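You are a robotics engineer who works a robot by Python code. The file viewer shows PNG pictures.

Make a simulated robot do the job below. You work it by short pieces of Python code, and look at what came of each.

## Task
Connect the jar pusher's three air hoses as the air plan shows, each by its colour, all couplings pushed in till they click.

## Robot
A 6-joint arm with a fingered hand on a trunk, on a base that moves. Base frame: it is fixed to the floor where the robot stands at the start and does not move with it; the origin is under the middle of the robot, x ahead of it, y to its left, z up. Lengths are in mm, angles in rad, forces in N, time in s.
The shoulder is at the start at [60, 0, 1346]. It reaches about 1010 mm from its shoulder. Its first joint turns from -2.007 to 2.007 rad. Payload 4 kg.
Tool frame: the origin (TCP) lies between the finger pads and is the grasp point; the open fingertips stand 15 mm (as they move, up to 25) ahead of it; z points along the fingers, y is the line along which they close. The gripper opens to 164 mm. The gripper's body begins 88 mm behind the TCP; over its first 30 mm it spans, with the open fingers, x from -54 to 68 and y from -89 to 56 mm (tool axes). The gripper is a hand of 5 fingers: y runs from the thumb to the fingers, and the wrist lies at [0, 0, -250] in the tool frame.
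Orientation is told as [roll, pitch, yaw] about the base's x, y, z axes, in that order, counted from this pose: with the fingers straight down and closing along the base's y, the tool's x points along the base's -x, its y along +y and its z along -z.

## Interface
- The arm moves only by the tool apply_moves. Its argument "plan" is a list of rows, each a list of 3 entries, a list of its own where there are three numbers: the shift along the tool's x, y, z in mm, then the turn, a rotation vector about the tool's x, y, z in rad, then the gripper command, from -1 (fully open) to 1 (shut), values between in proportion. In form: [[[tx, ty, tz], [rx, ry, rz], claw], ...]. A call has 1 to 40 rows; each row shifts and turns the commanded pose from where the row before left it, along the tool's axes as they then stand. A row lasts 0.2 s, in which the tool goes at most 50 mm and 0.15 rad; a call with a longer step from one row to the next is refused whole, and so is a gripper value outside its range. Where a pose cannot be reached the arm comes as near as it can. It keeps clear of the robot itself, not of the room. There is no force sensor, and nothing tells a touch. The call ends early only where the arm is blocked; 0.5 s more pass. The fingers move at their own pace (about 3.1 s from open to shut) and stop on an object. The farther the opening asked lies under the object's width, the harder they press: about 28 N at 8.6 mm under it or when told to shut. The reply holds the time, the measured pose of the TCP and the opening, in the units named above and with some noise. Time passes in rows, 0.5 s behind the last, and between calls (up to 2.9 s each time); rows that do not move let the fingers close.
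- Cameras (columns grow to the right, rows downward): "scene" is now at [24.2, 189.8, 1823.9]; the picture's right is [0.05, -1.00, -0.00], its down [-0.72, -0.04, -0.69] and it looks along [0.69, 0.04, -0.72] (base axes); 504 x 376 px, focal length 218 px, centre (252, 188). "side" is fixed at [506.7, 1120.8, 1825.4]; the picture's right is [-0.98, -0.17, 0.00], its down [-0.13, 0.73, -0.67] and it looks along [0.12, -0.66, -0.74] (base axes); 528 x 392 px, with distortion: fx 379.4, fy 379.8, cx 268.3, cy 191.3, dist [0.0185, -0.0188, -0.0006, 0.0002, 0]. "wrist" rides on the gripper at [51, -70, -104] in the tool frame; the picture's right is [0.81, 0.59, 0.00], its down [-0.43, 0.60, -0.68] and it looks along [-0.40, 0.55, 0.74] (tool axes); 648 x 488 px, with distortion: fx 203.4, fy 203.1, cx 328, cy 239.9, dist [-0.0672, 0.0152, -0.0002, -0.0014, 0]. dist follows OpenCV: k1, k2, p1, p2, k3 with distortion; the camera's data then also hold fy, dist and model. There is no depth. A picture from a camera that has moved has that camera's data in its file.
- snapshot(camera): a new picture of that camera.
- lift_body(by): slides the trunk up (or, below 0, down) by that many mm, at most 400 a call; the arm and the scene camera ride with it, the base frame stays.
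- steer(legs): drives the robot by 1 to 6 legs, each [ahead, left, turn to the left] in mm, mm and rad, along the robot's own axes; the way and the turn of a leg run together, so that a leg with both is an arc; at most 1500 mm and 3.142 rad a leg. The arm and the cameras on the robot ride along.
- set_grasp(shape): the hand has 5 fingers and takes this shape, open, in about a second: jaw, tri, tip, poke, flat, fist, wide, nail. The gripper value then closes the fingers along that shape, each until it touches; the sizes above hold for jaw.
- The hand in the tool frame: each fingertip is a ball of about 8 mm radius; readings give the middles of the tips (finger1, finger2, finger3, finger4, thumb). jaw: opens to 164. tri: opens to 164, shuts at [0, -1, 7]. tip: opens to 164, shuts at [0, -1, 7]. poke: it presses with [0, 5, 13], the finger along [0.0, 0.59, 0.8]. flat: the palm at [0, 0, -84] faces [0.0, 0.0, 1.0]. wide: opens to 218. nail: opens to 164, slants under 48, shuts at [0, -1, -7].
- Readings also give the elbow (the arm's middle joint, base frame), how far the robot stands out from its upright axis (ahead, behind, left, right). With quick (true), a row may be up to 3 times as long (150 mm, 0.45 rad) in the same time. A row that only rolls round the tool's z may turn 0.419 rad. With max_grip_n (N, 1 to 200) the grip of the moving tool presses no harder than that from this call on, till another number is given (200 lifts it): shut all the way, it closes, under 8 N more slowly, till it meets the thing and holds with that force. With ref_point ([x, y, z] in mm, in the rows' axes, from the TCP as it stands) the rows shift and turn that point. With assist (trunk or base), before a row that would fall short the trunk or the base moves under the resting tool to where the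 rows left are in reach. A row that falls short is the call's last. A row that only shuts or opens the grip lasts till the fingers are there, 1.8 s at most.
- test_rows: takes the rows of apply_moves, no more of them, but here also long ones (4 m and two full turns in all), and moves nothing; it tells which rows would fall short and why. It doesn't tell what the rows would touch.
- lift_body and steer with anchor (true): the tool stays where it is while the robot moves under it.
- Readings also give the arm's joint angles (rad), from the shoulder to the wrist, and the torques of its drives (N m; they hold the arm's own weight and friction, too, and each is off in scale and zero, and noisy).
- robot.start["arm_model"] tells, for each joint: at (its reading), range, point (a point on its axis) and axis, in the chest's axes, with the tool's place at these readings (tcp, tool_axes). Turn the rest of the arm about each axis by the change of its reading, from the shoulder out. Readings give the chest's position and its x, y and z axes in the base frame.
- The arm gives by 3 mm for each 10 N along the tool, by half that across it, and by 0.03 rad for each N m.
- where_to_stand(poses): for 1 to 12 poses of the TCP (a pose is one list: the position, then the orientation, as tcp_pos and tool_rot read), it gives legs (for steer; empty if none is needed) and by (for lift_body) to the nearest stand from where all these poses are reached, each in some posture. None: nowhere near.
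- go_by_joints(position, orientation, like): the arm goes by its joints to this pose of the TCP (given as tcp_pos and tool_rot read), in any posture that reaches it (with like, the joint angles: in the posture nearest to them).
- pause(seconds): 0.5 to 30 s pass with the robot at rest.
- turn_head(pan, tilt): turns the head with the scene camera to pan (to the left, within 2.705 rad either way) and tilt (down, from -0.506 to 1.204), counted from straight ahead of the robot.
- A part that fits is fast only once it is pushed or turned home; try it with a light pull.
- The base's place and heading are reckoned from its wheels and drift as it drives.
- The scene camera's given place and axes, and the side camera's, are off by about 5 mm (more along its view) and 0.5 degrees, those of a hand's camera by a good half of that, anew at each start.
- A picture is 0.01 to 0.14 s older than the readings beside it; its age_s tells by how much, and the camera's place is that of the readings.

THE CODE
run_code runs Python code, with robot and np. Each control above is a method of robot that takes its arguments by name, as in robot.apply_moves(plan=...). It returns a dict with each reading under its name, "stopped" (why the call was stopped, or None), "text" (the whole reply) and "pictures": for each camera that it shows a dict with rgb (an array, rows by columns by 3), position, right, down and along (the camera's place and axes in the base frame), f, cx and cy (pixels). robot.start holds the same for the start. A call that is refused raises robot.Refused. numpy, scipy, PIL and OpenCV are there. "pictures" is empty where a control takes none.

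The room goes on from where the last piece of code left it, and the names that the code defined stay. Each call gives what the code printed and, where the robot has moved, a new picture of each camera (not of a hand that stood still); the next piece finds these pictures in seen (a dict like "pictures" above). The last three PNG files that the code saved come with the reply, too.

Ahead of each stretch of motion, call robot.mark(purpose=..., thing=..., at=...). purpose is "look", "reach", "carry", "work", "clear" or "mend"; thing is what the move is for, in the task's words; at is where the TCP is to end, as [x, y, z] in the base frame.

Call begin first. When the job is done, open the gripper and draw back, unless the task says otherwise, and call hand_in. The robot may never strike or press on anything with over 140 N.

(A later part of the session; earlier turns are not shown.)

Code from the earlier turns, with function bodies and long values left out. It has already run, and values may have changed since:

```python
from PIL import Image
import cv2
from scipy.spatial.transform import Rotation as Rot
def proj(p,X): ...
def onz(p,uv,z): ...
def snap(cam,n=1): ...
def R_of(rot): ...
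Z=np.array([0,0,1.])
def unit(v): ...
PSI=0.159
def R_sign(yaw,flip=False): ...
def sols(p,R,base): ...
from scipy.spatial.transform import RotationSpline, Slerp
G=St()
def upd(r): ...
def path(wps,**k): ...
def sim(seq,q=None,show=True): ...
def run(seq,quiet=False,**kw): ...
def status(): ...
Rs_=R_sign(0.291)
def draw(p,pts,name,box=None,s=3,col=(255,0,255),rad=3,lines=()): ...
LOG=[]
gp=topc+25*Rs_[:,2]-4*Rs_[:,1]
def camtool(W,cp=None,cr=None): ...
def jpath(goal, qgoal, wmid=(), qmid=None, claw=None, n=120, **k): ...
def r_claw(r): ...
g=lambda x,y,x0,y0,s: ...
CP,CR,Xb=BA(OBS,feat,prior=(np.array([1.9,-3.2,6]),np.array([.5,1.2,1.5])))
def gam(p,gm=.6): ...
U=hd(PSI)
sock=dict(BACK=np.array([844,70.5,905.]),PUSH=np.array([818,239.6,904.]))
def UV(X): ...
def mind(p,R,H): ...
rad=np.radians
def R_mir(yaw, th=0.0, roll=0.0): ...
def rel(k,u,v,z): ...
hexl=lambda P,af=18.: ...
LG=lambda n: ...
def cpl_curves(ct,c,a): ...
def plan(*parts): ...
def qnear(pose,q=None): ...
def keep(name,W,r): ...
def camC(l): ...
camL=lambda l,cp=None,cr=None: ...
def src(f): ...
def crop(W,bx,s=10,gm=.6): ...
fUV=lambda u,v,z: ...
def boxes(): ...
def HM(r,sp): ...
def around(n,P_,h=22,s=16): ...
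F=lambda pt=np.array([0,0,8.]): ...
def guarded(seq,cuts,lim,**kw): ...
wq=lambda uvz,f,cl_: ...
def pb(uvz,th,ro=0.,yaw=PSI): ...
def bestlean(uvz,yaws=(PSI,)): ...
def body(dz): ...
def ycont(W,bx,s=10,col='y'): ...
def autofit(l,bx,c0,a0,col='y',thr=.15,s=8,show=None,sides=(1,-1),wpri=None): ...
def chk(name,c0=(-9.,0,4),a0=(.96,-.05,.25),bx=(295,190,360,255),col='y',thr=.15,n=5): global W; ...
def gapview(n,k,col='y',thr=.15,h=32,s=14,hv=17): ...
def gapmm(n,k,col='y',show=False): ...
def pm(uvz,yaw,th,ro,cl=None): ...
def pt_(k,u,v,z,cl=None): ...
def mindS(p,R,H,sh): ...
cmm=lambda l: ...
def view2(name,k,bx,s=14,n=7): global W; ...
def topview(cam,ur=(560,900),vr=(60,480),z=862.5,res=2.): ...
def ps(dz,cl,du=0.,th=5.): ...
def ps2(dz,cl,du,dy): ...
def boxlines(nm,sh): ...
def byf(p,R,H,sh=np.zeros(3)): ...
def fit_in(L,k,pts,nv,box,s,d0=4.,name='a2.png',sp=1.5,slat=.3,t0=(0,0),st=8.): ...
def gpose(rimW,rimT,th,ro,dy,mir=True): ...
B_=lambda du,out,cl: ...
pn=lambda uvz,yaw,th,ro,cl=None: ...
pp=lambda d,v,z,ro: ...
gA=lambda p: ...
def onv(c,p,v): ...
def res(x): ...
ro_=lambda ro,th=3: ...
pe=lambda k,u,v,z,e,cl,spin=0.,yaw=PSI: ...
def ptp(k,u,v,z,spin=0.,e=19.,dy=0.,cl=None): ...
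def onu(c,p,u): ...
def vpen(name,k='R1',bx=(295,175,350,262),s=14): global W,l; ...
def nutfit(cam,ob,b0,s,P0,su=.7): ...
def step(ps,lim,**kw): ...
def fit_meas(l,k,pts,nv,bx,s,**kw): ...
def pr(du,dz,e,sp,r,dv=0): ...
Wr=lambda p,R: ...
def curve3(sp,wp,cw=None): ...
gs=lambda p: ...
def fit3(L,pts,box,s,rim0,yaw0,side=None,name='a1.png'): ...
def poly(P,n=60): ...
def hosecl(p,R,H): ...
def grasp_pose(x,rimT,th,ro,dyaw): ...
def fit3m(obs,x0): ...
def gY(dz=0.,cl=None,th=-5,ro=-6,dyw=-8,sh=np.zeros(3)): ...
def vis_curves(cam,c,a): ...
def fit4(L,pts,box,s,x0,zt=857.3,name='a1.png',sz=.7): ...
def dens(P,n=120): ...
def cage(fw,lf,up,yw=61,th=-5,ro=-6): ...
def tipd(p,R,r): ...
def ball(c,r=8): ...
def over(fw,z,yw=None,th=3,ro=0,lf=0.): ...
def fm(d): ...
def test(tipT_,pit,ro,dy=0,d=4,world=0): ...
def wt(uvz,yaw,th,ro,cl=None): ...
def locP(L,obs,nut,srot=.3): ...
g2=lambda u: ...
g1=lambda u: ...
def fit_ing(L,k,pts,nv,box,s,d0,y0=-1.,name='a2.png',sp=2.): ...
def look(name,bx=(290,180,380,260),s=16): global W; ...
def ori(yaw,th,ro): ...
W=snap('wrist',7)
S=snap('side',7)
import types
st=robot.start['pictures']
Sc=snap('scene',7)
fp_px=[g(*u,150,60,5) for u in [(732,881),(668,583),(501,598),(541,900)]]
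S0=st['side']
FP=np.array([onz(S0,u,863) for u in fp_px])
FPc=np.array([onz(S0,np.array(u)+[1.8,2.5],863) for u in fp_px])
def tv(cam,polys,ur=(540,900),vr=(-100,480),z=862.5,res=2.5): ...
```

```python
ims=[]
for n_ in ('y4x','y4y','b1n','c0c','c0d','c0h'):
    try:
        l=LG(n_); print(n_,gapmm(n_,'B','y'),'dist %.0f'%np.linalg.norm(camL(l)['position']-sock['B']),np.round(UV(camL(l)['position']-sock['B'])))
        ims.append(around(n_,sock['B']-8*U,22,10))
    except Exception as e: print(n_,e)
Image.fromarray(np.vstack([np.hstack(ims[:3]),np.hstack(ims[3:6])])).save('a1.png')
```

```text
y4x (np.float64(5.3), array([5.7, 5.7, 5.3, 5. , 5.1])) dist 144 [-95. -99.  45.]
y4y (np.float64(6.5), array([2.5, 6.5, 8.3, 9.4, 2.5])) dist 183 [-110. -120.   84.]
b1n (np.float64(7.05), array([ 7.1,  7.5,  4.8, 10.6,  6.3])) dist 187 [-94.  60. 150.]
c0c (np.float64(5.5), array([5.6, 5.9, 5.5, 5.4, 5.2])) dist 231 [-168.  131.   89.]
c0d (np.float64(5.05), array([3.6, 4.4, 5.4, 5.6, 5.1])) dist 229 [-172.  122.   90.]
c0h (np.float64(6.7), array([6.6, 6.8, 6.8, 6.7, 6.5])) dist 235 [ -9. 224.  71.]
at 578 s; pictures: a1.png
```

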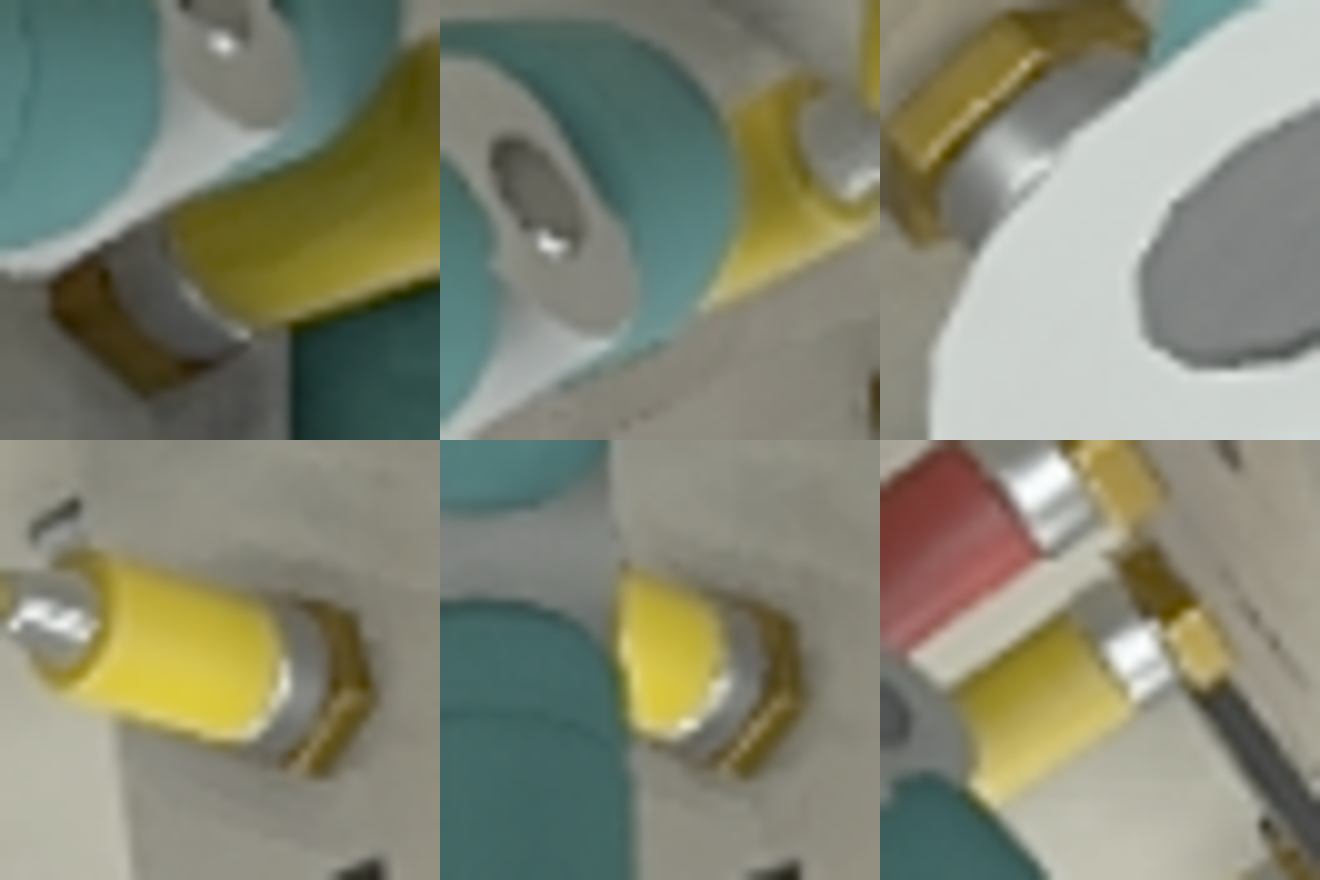

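```python
c36=r_claw(36); H36=HM(36,119)
Rl=ori(45,0,0); pl=fUV(849,215,980)
print(UV(pl+Rl@CP),mind(pl,Rl,H36))
seq=path([(fUV(800,300,1015),Rl,c36),(pl,Rl,c36)],v=40,w=.12,ramp=3); seq=[(p,R,c36) for p,R,c in seq]; sim(seq)
print([round(float(mind(p,R,H36)[0])) for p,R,c in seq])
l_=dict(W=W,pc=pl,Rc=Rl); print([np.round(proj(camC(l_),sock[k])) for k in('A','B','PUSH','BACK')])
```

```text
[ 837.68  299.4  1077.1 ] (np.float64(9.739923494281612), 'f1/sol')
rows 9 end q [-0.36  0.47  1.89  0.    0.78  0.98] min margins [1.17 0.64 0.6  2.86 0.53 1.59] max step [0.07 0.03 0.02 0.01 0.02 0.07]
[76, 68, 55, 38, 30, 26, 16, 11, 10]
[array([351., -71.]), array([332.,  72.]), array([308., 258.]), array([298., 322.])]
at 578 s; pictures: none, as the robot has not moved
```

```python
robot.mark(purpose="look",thing="yellow coupling at valve port B",at=[float(x) for x in pl])
run(seq)
W=snap('wrist',1); W=snap('wrist',9); keep('c0s',W,G.r); print(F())
print(gapmm('c0s','B','y'),gapmm('c0s','PUSH','y'))
Image.fromarray(np.hstack([around('c0s',sock['B']-8*U,30,12),around('c0s',sock['PUSH']-8*U,30,12)])).save('a1.png')
Image.fromarray(tv(camL(LOG[-1]),[(FPc,(255,0,255))])).save('a2.png')
S=snap('side',7); Image.fromarray(tv(S,[(FP,(255,0,255))])).save('a3.png')
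```

```text
t 580.3 p [805.6 347.2 986.5] err [1.4 0.5 6.5] rot err mrad [-5.8  0.5 -4.8] open 56.8
 tips [[113.3, -36.7, -10.7], [21.5, 28.8, 5.4], [-20.9, 29.4, 6.4], [-111.9, -36.5, -9.9], [0.4, -35.5, 6.7]]
 q [-0.365, 0.454, 0.0, 1.89, -0.007, 0.798, 0.998] tau [0.02, -19.59, 1.02, -6.91, -0.06, -0.23, -0.17]
[ 0.14 -0.09 -0.32]
(np.float64(6.75), array([6.8, 6.7, 6.9, 6.8, 6.5])) (np.float64(6.6), array([7.1, 6.9, 6.6, 6.5, 6.2]))
at 580 s; pictures: scene, wrist, side, a1.png, a2.png, a3.png
```

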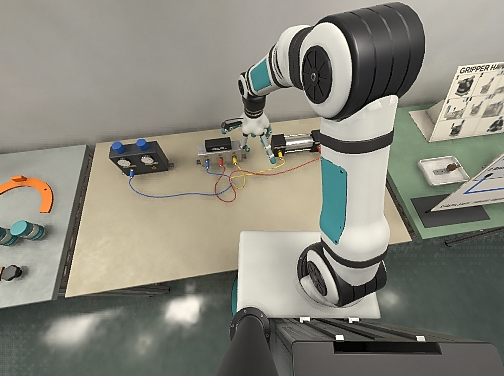

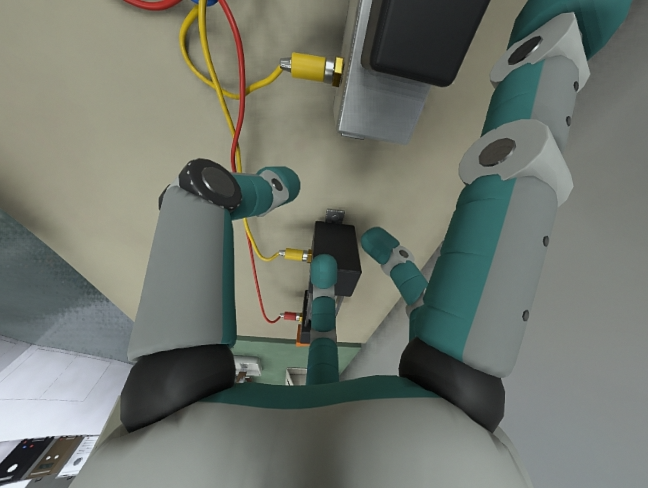

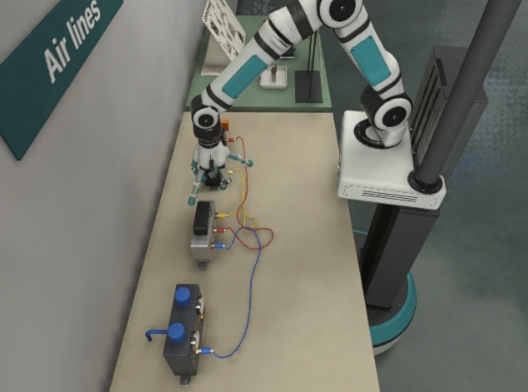

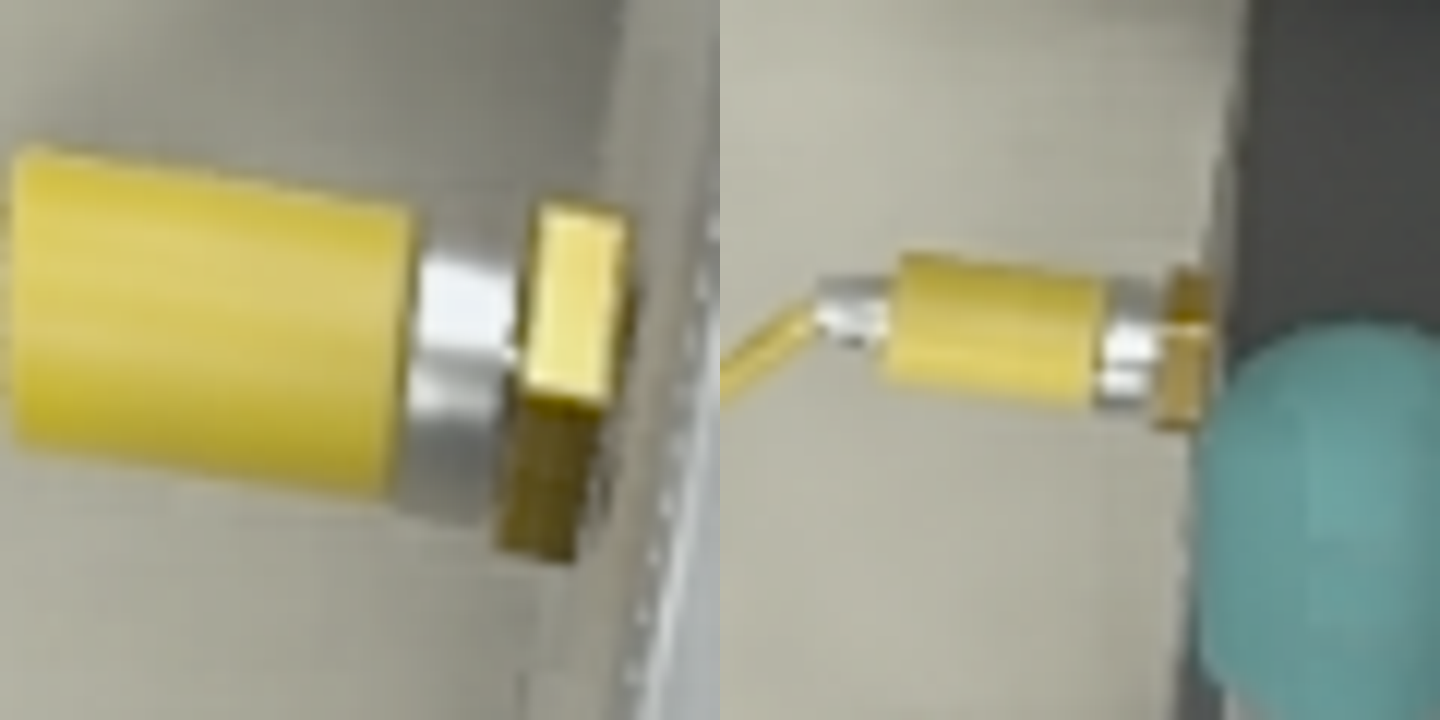

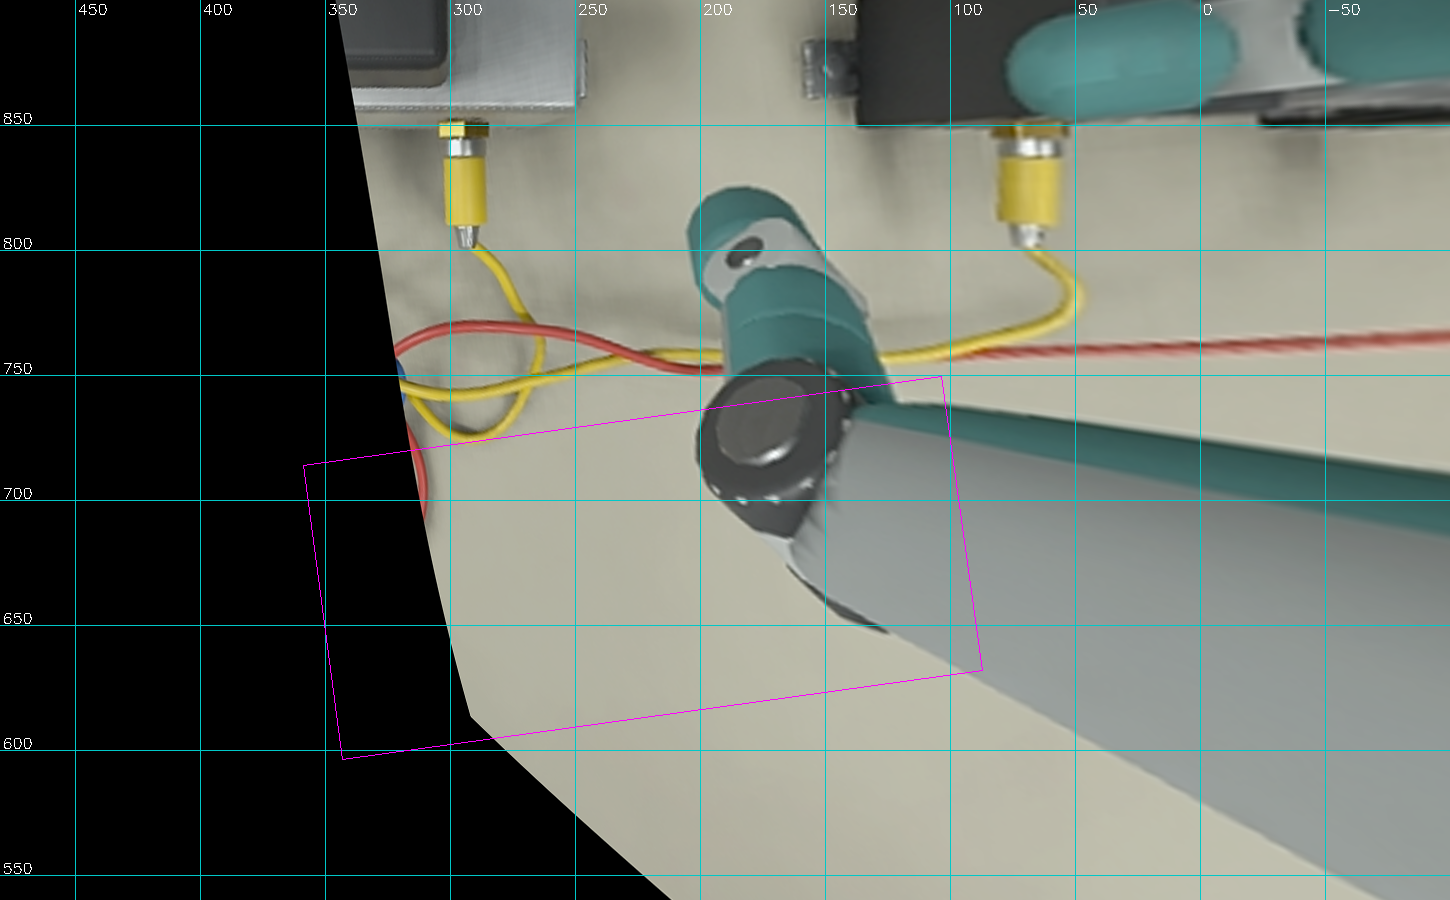

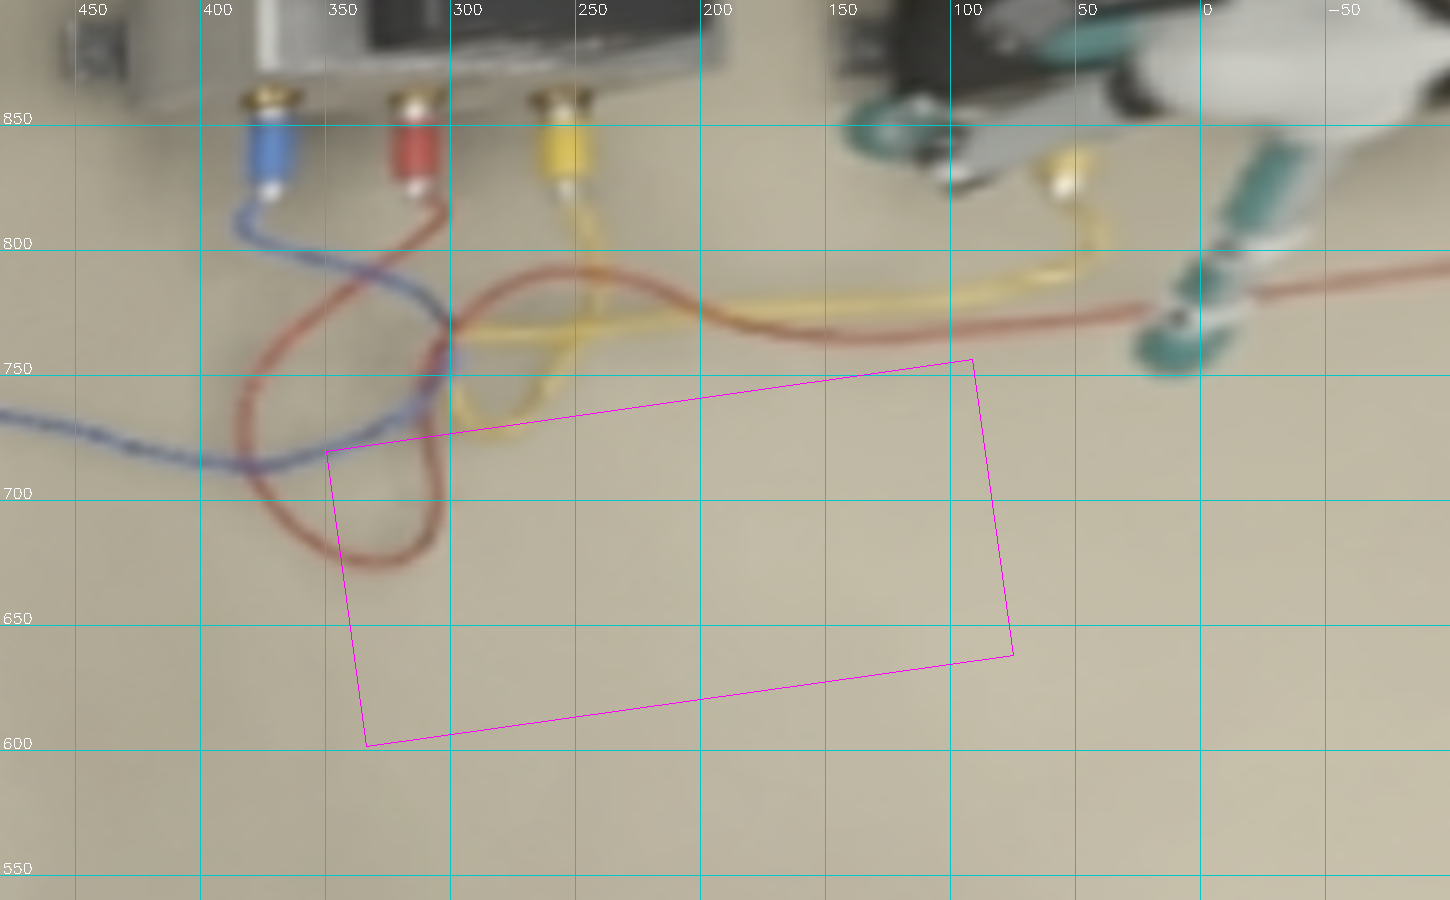

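```python
def rect(n,k,res=28,ur=(-16,8),tr=11,P=None):
    l=LG(n); cm=camtool(l['W'],l['p']+l['R']@CP,l['R']@CR); P=sock[k] if P is None else P
    d=cm['position']-P; e=unit(d-U*(d@U)); t=np.cross(U,e)
    us=np.arange(ur[0],ur[1],1/res); ts=np.arange(-tr,tr,1/res); Ug,Tg=np.meshgrid(us,ts)
    X=P+Ug[...,None]*U+Tg[...,None]*t+6.7*e
    p=proj(cm,X.reshape(-1,3)).astype(np.float32)
    im=cv2.remap(gam(l['W'],.7)['rgb'],p[:,0].reshape(Ug.shape),p[:,1].reshape(Ug.shape),cv2.INTER_CUBIC).copy()
    ang=np.degrees(np.arcsin(d@U/np.linalg.norm(d)))
    cv2.putText(im,'%s %s d%.0f a%.0f'%(n,k,np.linalg.norm(d),ang),(4,18),0,.55,(0,255,255),2)
    for u in range(ur[0],ur[1]): cv2.line(im,(int((u-ur[0])*res),im.shape[0]-8),(int((u-ur[0])*res),im.shape[0]),(255,0,0),1)
    return im
out=[]
for l in LOG:
    if 'pc' not in l: continue
    cm=camC(l)
    for k in('BACK','PUSH','B','A','P','R1'):
        d=cm['position']-sock[k]; D=np.linalg.norm(d); u=proj(cm,sock[k])
        if D<260 and abs(d@U)/D<.25 and 0<u[0]<648 and 0<u[1]<488 and -d@cm['along']>0: out.append((k,l['name']))
for k in('BACK','PUSH','B','A','P','R1'): print(k,[n for kk,n in out if kk==k])
```

```text
BACK ['y2e', 'y2f', 'y2g', 'y2h']
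PUSH ['y1g', 'y1h', 'y1i', 'y1j', 'y1k', 'y1l', 'y1m', 'y1n', 'y1o', 'y1p', 'y1q', 'y1r', 'y1s', 'y1t', 'y2a', 'y2b', 'y2c', 'y2d', 'y2e', 'y2f', 'y2g', 'y2h', 'y2k', 'y2l', 'y2m', 'y2n', 'y3b', 'y3c', 'y3d4', 'y3d11', 'y3e', 'y3f', 'y3g', 'y3h', 'y3i', 'y3j', 'y3k', 'y3l', 'y3m', 'c0s']
B ['r2e', 'r2f', 'r2g', 'r2h', 'r2i', 'r2j', 'r2k', 'b1h', 'b1i', 'b1j', 'b1k', 'b1l', 'b1m', 'c0h', 'c0i', 'c0j', 'c0k', 'c0l', 'c0m', 'c0n', 'c0o', 'c0p', 'c0q', 'c0s']
A ['r2e', 'r2f', 'r2g', 'r2h', 'r2i', 'r2j', 'r2k', 'b1g', 'b1h', 'b1i', 'b1j', 'b1k', 'b1l', 'b1m', 'c0h', 'c0i', 'c0j', 'c0k', 'c0l', 'c0m', 'c0n', 'c0o', 'c0p', 'c0q']
P ['r2e', 'r2f', 'r2g', 'r2h', 'r2i', 'r2j', 'r2k', 'b1h', 'b1i', 'b1j', 'b1k', 'b1l', 'b1m', 'c0h', 'c0i', 'c0j', 'c0k', 'c0l', 'c0m', 'c0n', 'c0o', 'c0p', 'c0q']
R1 []
at 580 s; pictures: none, as the robot has not moved
```

```python
def sheet(items,name,cols=3,res=20):
    ims=[rect(n_,k,res) for n_,k in items]
    while len(ims)%cols: ims.append(np.zeros_like(ims[0]))
    Image.fromarray(np.vstack([np.hstack(ims[i:i+cols]) for i in range(0,len(ims),cols)])).save(name)
sheet([('y1s','PUSH'),('y1t','PUSH'),('y2b','PUSH'),('y2c','PUSH'),('y2d','PUSH'),('y2k','PUSH'),('y3k','PUSH'),('y3l','PUSH'),('y3m','PUSH')],'a1.png')
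sheet([('c0o','P'),('c0p','P'),('c0q','P'),('c0h','A'),('c0m','A'),('c0h','B'),('c0s','B'),('c0s','PUSH'),('y2g','BACK')],'a2.png')
```

```text
at 580 s; pictures: a1.png, a2.png
```

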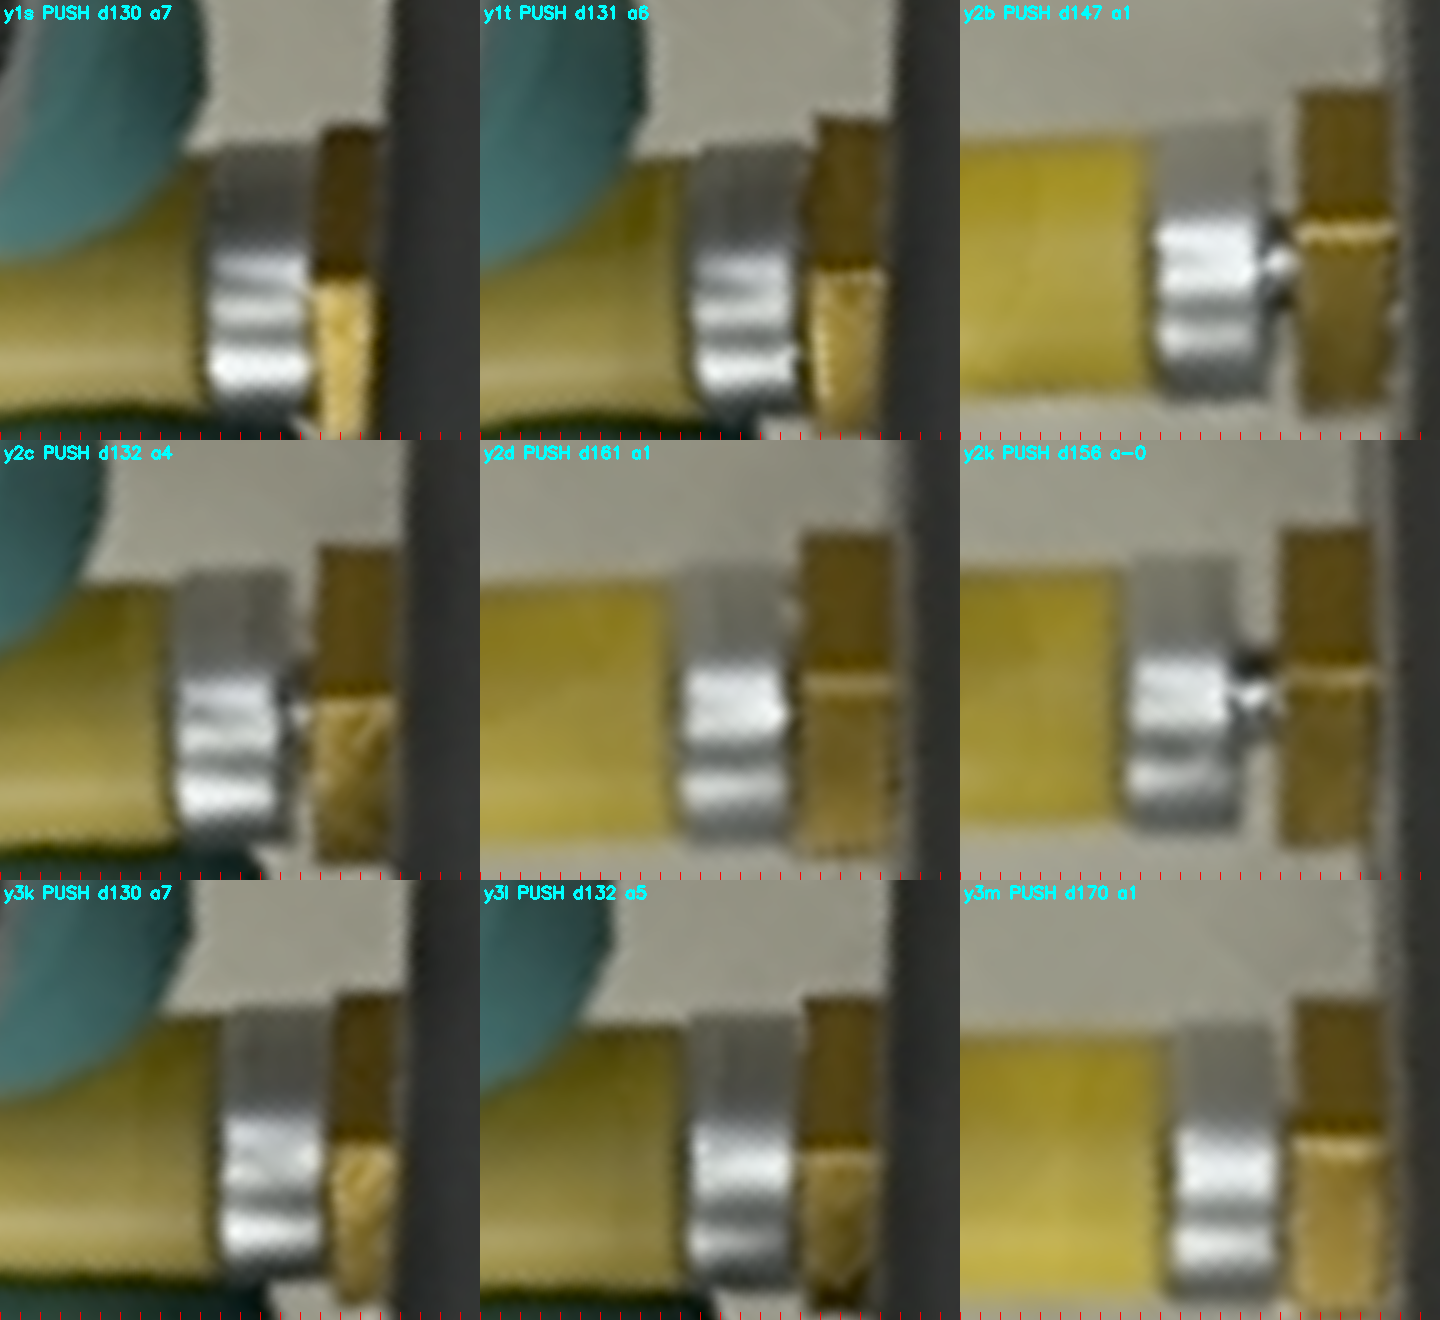

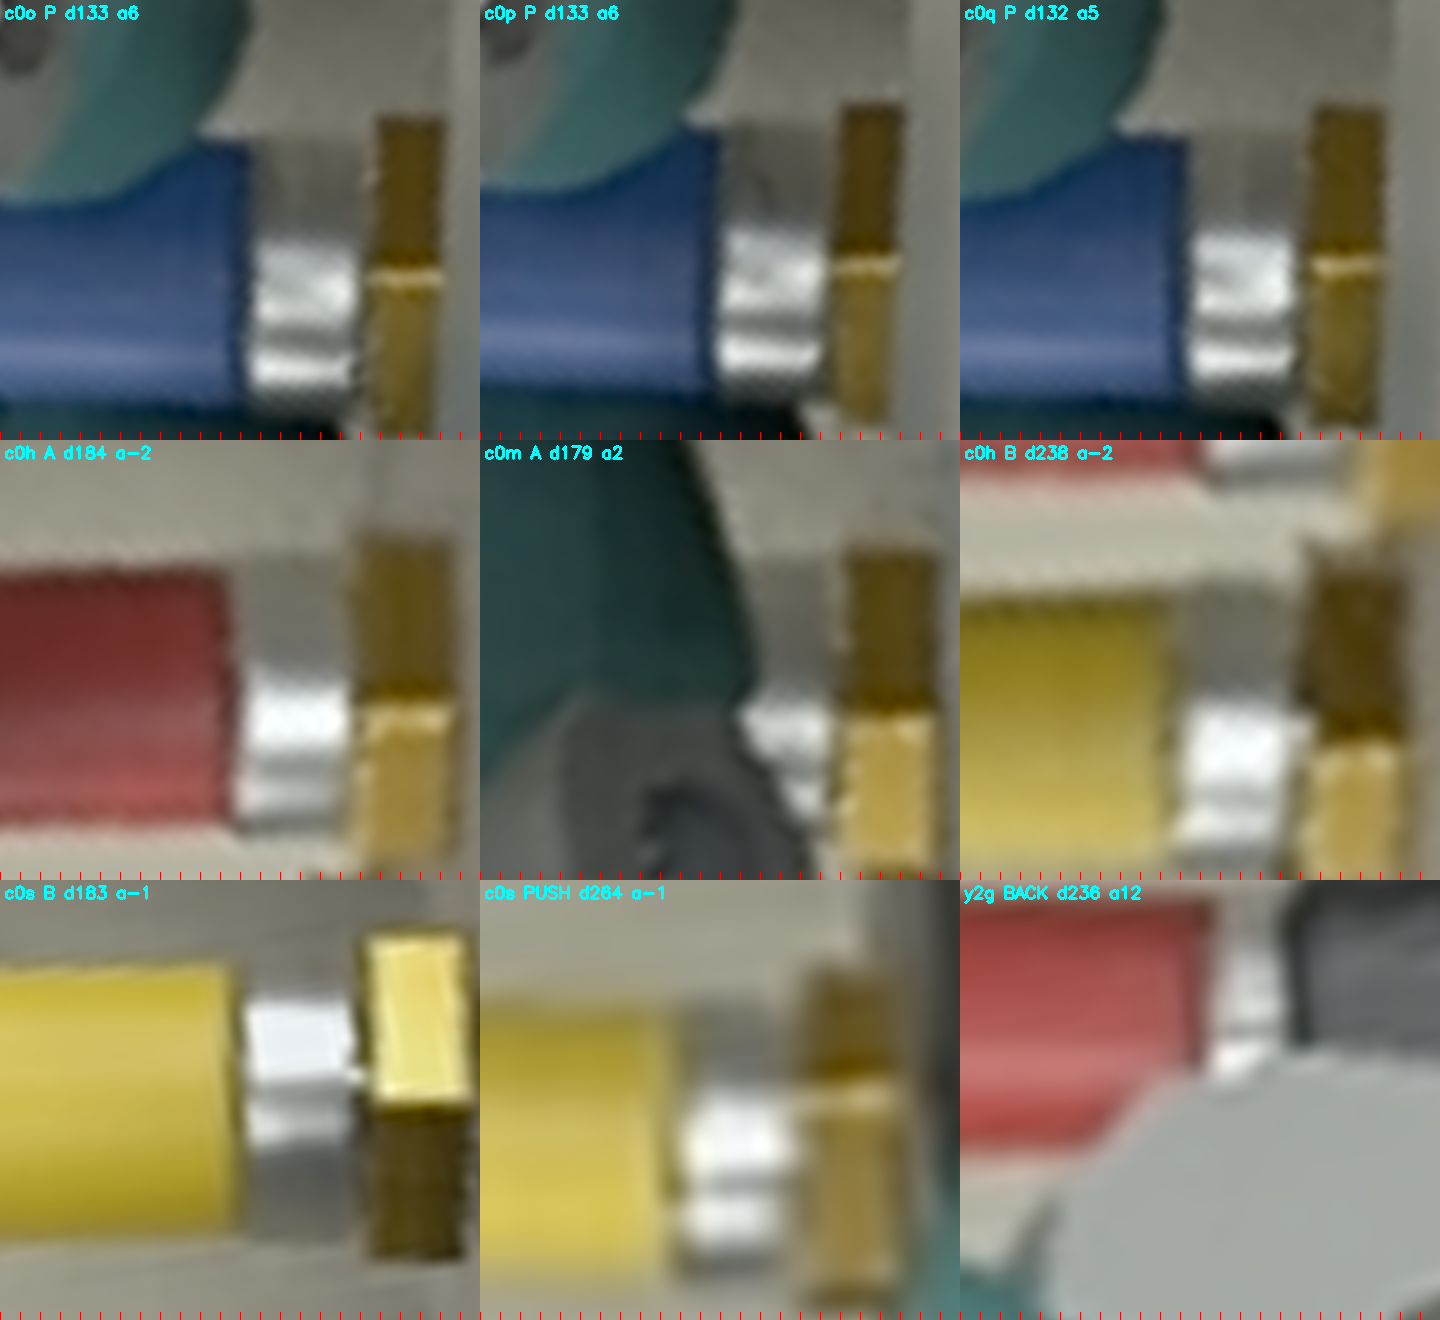

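```python
sheet([(n_,'B') for n_ in('b1h','b1i','b1j','b1m','c0i','c0l','c0m','c0n','c0s')],'a1.png')
sheet([(n_,'B') for n_ in('y4v','y4w','y4x','y4y','b1n','b1o','b1p','c0c','c0d')],'a2.png')
```

```text
at 580 s; pictures: a1.png, a2.png
```

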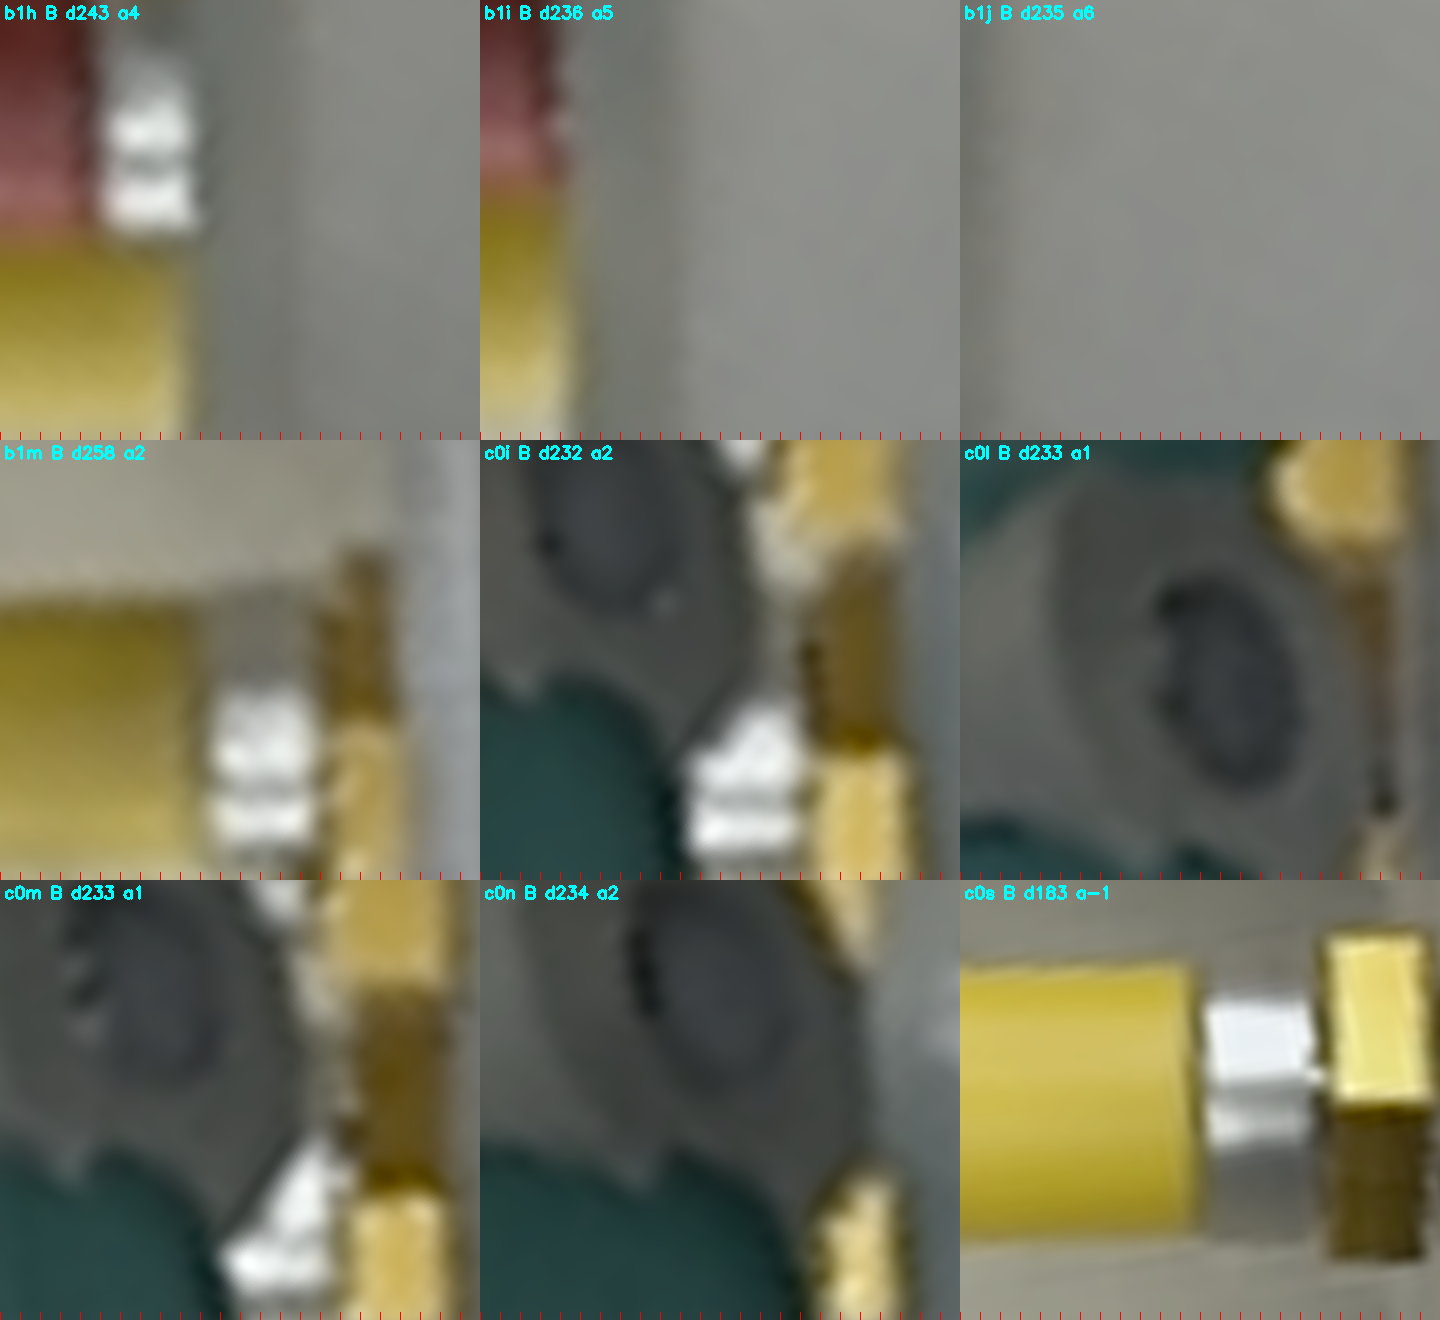

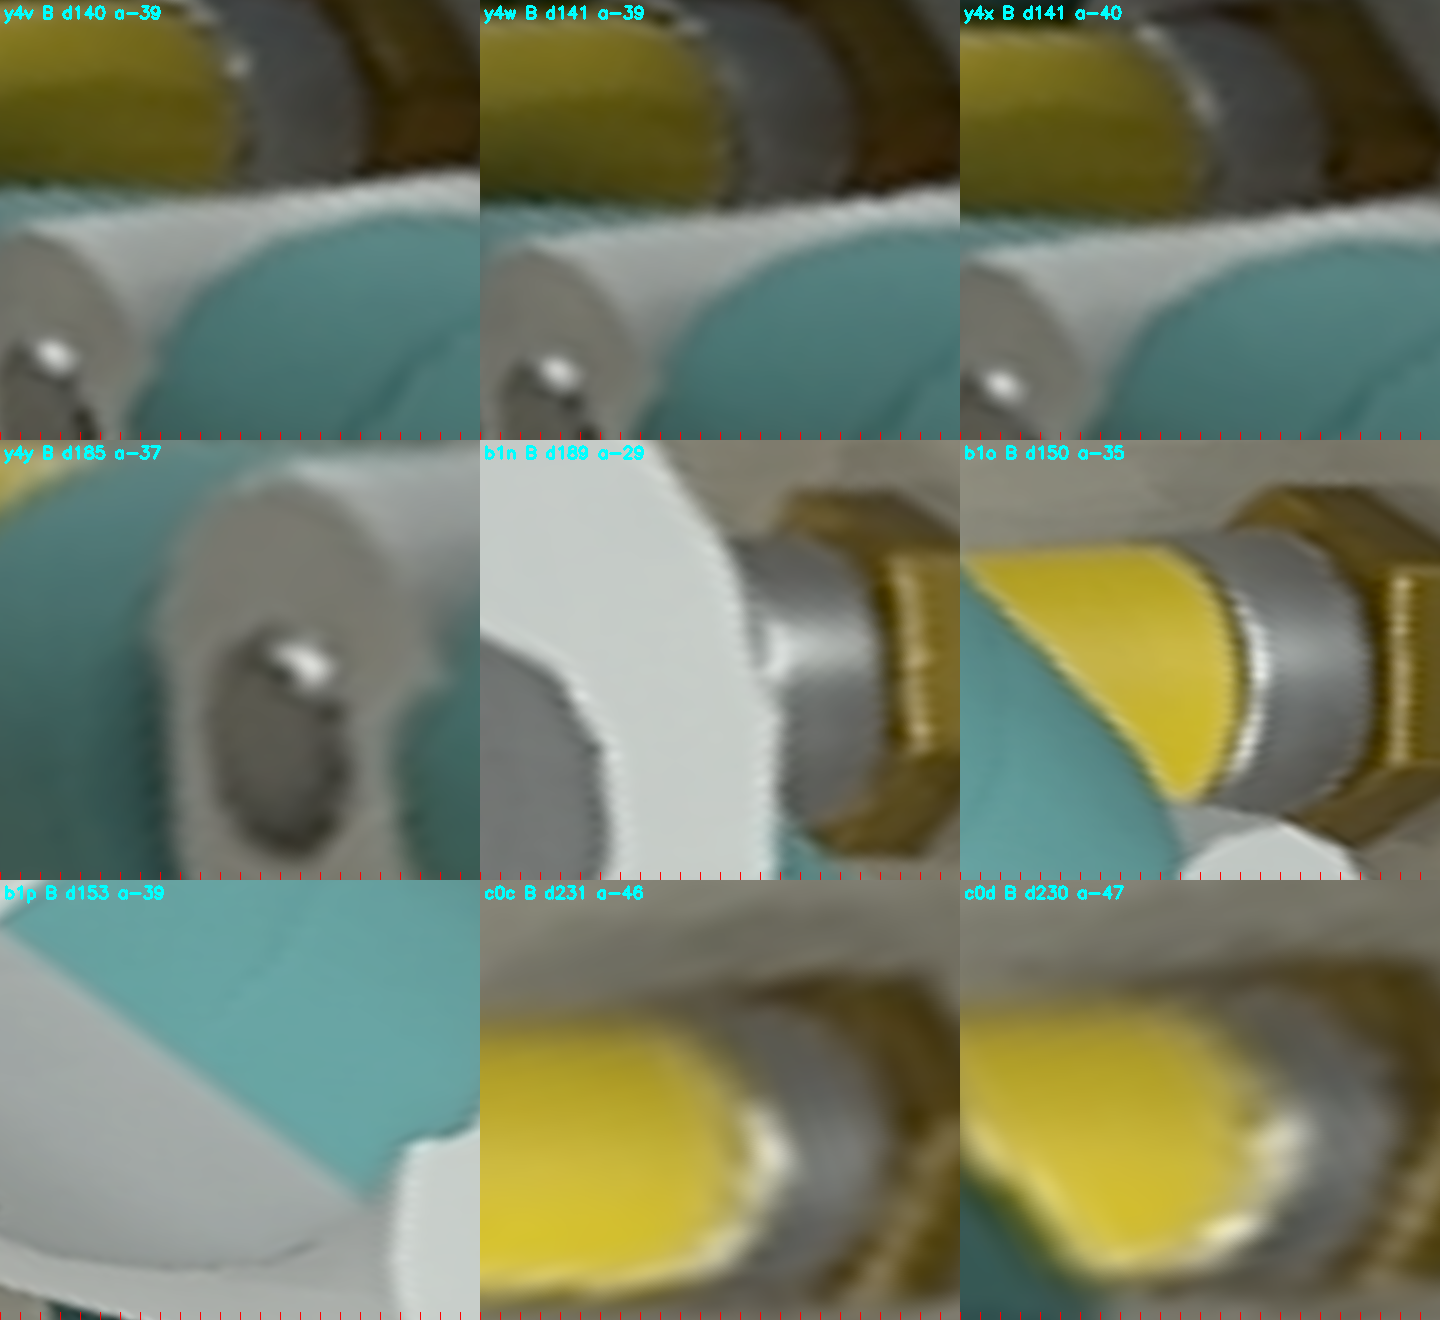

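```python
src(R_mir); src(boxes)
ly=LG('y4y'); lx=LG('y4x'); lt=LG('y4t'); print(ly['q'],lx['q'],UV(sock['B']))
Rm=lx['Rc'].copy(); print(np.round(UV(Rm.T),2))
c20=r_claw(20.5); H20=HM(20.5,118)
rimB=rel('B',9.2-36.7,0,0)
pgB=rimB-Rm@np.array([7.6,-1.2,3.5]); print(UV(pgB),UV(lx['pc']),fm(byf(pgB,Rm,H20)))
ppre=pgB-26*Rm[:,2]-3*U; print(UV(ppre),fm(byf(ppre,Rm,H20)))
wps=[(fUV(825,228,1002),ori(95,0,0),c20),(fUV(800,245,985),Rot.from_rotvec(Z*rad(-18)).as_matrix()@Slerp([0,1],Rot.from_matrix([ori(180,0,0),Rm]))(.5).as_matrix(),c20),(pgB-52*Rm[:,2]-6*U,Rm,c20),(ppre,Rm,c20)]
seq=[(p,R,c20) for p,R,c in path(wps,v=30,w=.14,ramp=3)]; sim(seq)
HOS={'red':dens([(690,312,864),(730,312,885),(760,315,905),(778,285,915),(768,235,900),(758,180,880),(758,100,870),(765,0,875)]),'yel':dens([(800,293,900),(780,275,890),(760,265,872),(730,280,862),(740,312,880),(755,295,900),(760,240,890),(765,150,885),(785,90,898)])}
for p,R,c in seq: print(np.round(UV(p)),'%.1f %s'%mind(p,R,H20),hosecl(p,R,H20))
print(hosecl(pgB,Rm,H20),hosecl(pgB,Rm,HM(14,96)),fm(byf(pgB,Rm,HM(14,96))))
```

```text
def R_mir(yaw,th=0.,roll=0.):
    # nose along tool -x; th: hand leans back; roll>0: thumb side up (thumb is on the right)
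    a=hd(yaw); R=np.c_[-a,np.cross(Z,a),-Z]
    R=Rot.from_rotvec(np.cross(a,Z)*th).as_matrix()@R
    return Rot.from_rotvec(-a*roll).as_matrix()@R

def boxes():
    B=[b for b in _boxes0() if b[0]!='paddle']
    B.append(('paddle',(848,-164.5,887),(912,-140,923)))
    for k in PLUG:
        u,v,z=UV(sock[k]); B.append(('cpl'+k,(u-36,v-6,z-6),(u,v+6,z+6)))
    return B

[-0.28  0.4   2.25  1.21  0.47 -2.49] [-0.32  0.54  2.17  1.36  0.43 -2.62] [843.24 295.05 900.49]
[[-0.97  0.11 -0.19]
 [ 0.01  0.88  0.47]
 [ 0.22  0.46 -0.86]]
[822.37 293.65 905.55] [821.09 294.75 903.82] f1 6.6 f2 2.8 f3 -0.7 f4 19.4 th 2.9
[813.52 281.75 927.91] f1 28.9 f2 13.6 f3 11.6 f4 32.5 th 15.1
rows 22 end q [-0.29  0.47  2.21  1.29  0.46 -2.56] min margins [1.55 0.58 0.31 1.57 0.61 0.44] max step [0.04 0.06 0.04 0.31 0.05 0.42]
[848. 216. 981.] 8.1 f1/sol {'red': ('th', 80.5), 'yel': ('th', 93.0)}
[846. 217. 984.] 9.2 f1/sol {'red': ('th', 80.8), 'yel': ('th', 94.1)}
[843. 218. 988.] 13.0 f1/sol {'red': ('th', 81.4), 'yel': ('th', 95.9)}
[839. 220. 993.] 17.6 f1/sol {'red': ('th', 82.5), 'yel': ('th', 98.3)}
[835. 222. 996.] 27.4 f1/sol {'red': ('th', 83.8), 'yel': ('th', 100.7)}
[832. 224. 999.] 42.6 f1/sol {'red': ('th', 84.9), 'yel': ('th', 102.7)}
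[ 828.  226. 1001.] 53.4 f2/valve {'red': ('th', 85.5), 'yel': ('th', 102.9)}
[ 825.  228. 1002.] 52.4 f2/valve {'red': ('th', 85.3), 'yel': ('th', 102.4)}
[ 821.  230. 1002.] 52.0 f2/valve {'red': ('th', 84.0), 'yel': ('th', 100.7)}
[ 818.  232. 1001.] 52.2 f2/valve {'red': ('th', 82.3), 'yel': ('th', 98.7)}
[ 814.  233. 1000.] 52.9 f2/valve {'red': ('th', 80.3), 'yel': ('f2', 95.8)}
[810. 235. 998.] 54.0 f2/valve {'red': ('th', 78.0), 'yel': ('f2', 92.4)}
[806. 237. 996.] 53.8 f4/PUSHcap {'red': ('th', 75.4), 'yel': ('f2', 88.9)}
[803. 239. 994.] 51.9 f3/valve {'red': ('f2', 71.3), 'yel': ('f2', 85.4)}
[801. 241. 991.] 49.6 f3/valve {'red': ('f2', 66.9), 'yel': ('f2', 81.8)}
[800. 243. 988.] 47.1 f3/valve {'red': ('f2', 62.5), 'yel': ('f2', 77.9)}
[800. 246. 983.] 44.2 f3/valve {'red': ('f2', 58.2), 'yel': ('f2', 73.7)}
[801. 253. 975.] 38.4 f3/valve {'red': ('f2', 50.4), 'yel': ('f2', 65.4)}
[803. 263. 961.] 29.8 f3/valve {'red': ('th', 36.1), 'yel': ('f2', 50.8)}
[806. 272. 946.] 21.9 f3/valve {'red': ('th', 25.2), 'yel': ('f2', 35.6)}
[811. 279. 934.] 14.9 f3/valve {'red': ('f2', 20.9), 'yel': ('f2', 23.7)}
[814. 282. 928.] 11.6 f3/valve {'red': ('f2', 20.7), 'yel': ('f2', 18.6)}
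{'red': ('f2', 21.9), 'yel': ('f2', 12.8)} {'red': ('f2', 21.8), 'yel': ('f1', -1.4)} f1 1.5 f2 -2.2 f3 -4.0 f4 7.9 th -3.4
at 580 s; pictures: none, as the robot has not moved
```

```python
Rm=R_mir(PSI,rad(11.5),rad(-27)); print(np.round(UV(Rm.T),2))
pgB=rimB-Rm@np.array([7.6,-1.2,3.8]); ppre=pgB-26*Rm[:,2]-3*U
wps=[(fUV(825,228,1002),ori(95,0,0),c20),(fUV(802,245,985),Rot.from_rotvec(Z*rad(-18)).as_matrix()@Slerp([0,1],Rot.from_matrix([ori(180,0,0),Rm]))(.5).as_matrix(),c20),(pgB-52*Rm[:,2]-6*U,Rm,c20),(ppre,Rm,c20)]
seq=[(p,R,c20) for p,R,c in path(wps,v=26,w=.135,ramp=3)]; sim(seq); print(min(mind(p,R,H20)[0] for p,R,c in seq))
robot.mark(purpose="reach",thing="yellow coupling at valve port B, to check it and press it flush",at=[float(x) for x in pgB])
run(seq)
W=snap('wrist',1); W=snap('wrist',7); keep('c0t',W,G.r); print(F())
bx=(270,180,370,280); L=LOG[-1]
Image.fromarray(crop(W,bx,14,.6)).save('a1.png')
draw(gam(camL(L),.6),[],'a2.png',bx,14,lines=[hexl(sock['B'],16)]+list(cpl_curves(camL(L),rimB,U).values()),col=(0,255,255))
```

```text
[[-0.98  0.09 -0.18]
 [ 0.    0.89  0.45]
 [ 0.2   0.44 -0.87]]
rows 23 end q [-0.3   0.47  2.19  1.18  0.46 -2.46] min margins [1.55 0.59 0.33 1.68 0.61 0.54] max step [0.03 0.06 0.03 0.26 0.04 0.37]
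8.103371467957444
t 585.4 p [760.6 407.  933.6] err [ 1.3 -0.5  5.2] rot err mrad [-5.3 -1.8 -0.9] open 25.5
 tips [[113.3, -36.7, -10.7], [12.3, 15.5, 7.2], [-12.1, 16.6, 5.6], [-112.5, -37.2, -11.3], [-0.4, -19.6, 6.7]]
 q [-0.3, 0.456, 0.0, 2.192, 1.147, 0.466, -2.426] tau [0.39, -17.67, 1.01, -4.97, 0.37, -0.02, -0.25]
[ 1.02  0.87 -2.12]
at 585 s; pictures: scene, wrist, side, a1.png, a2.png
```

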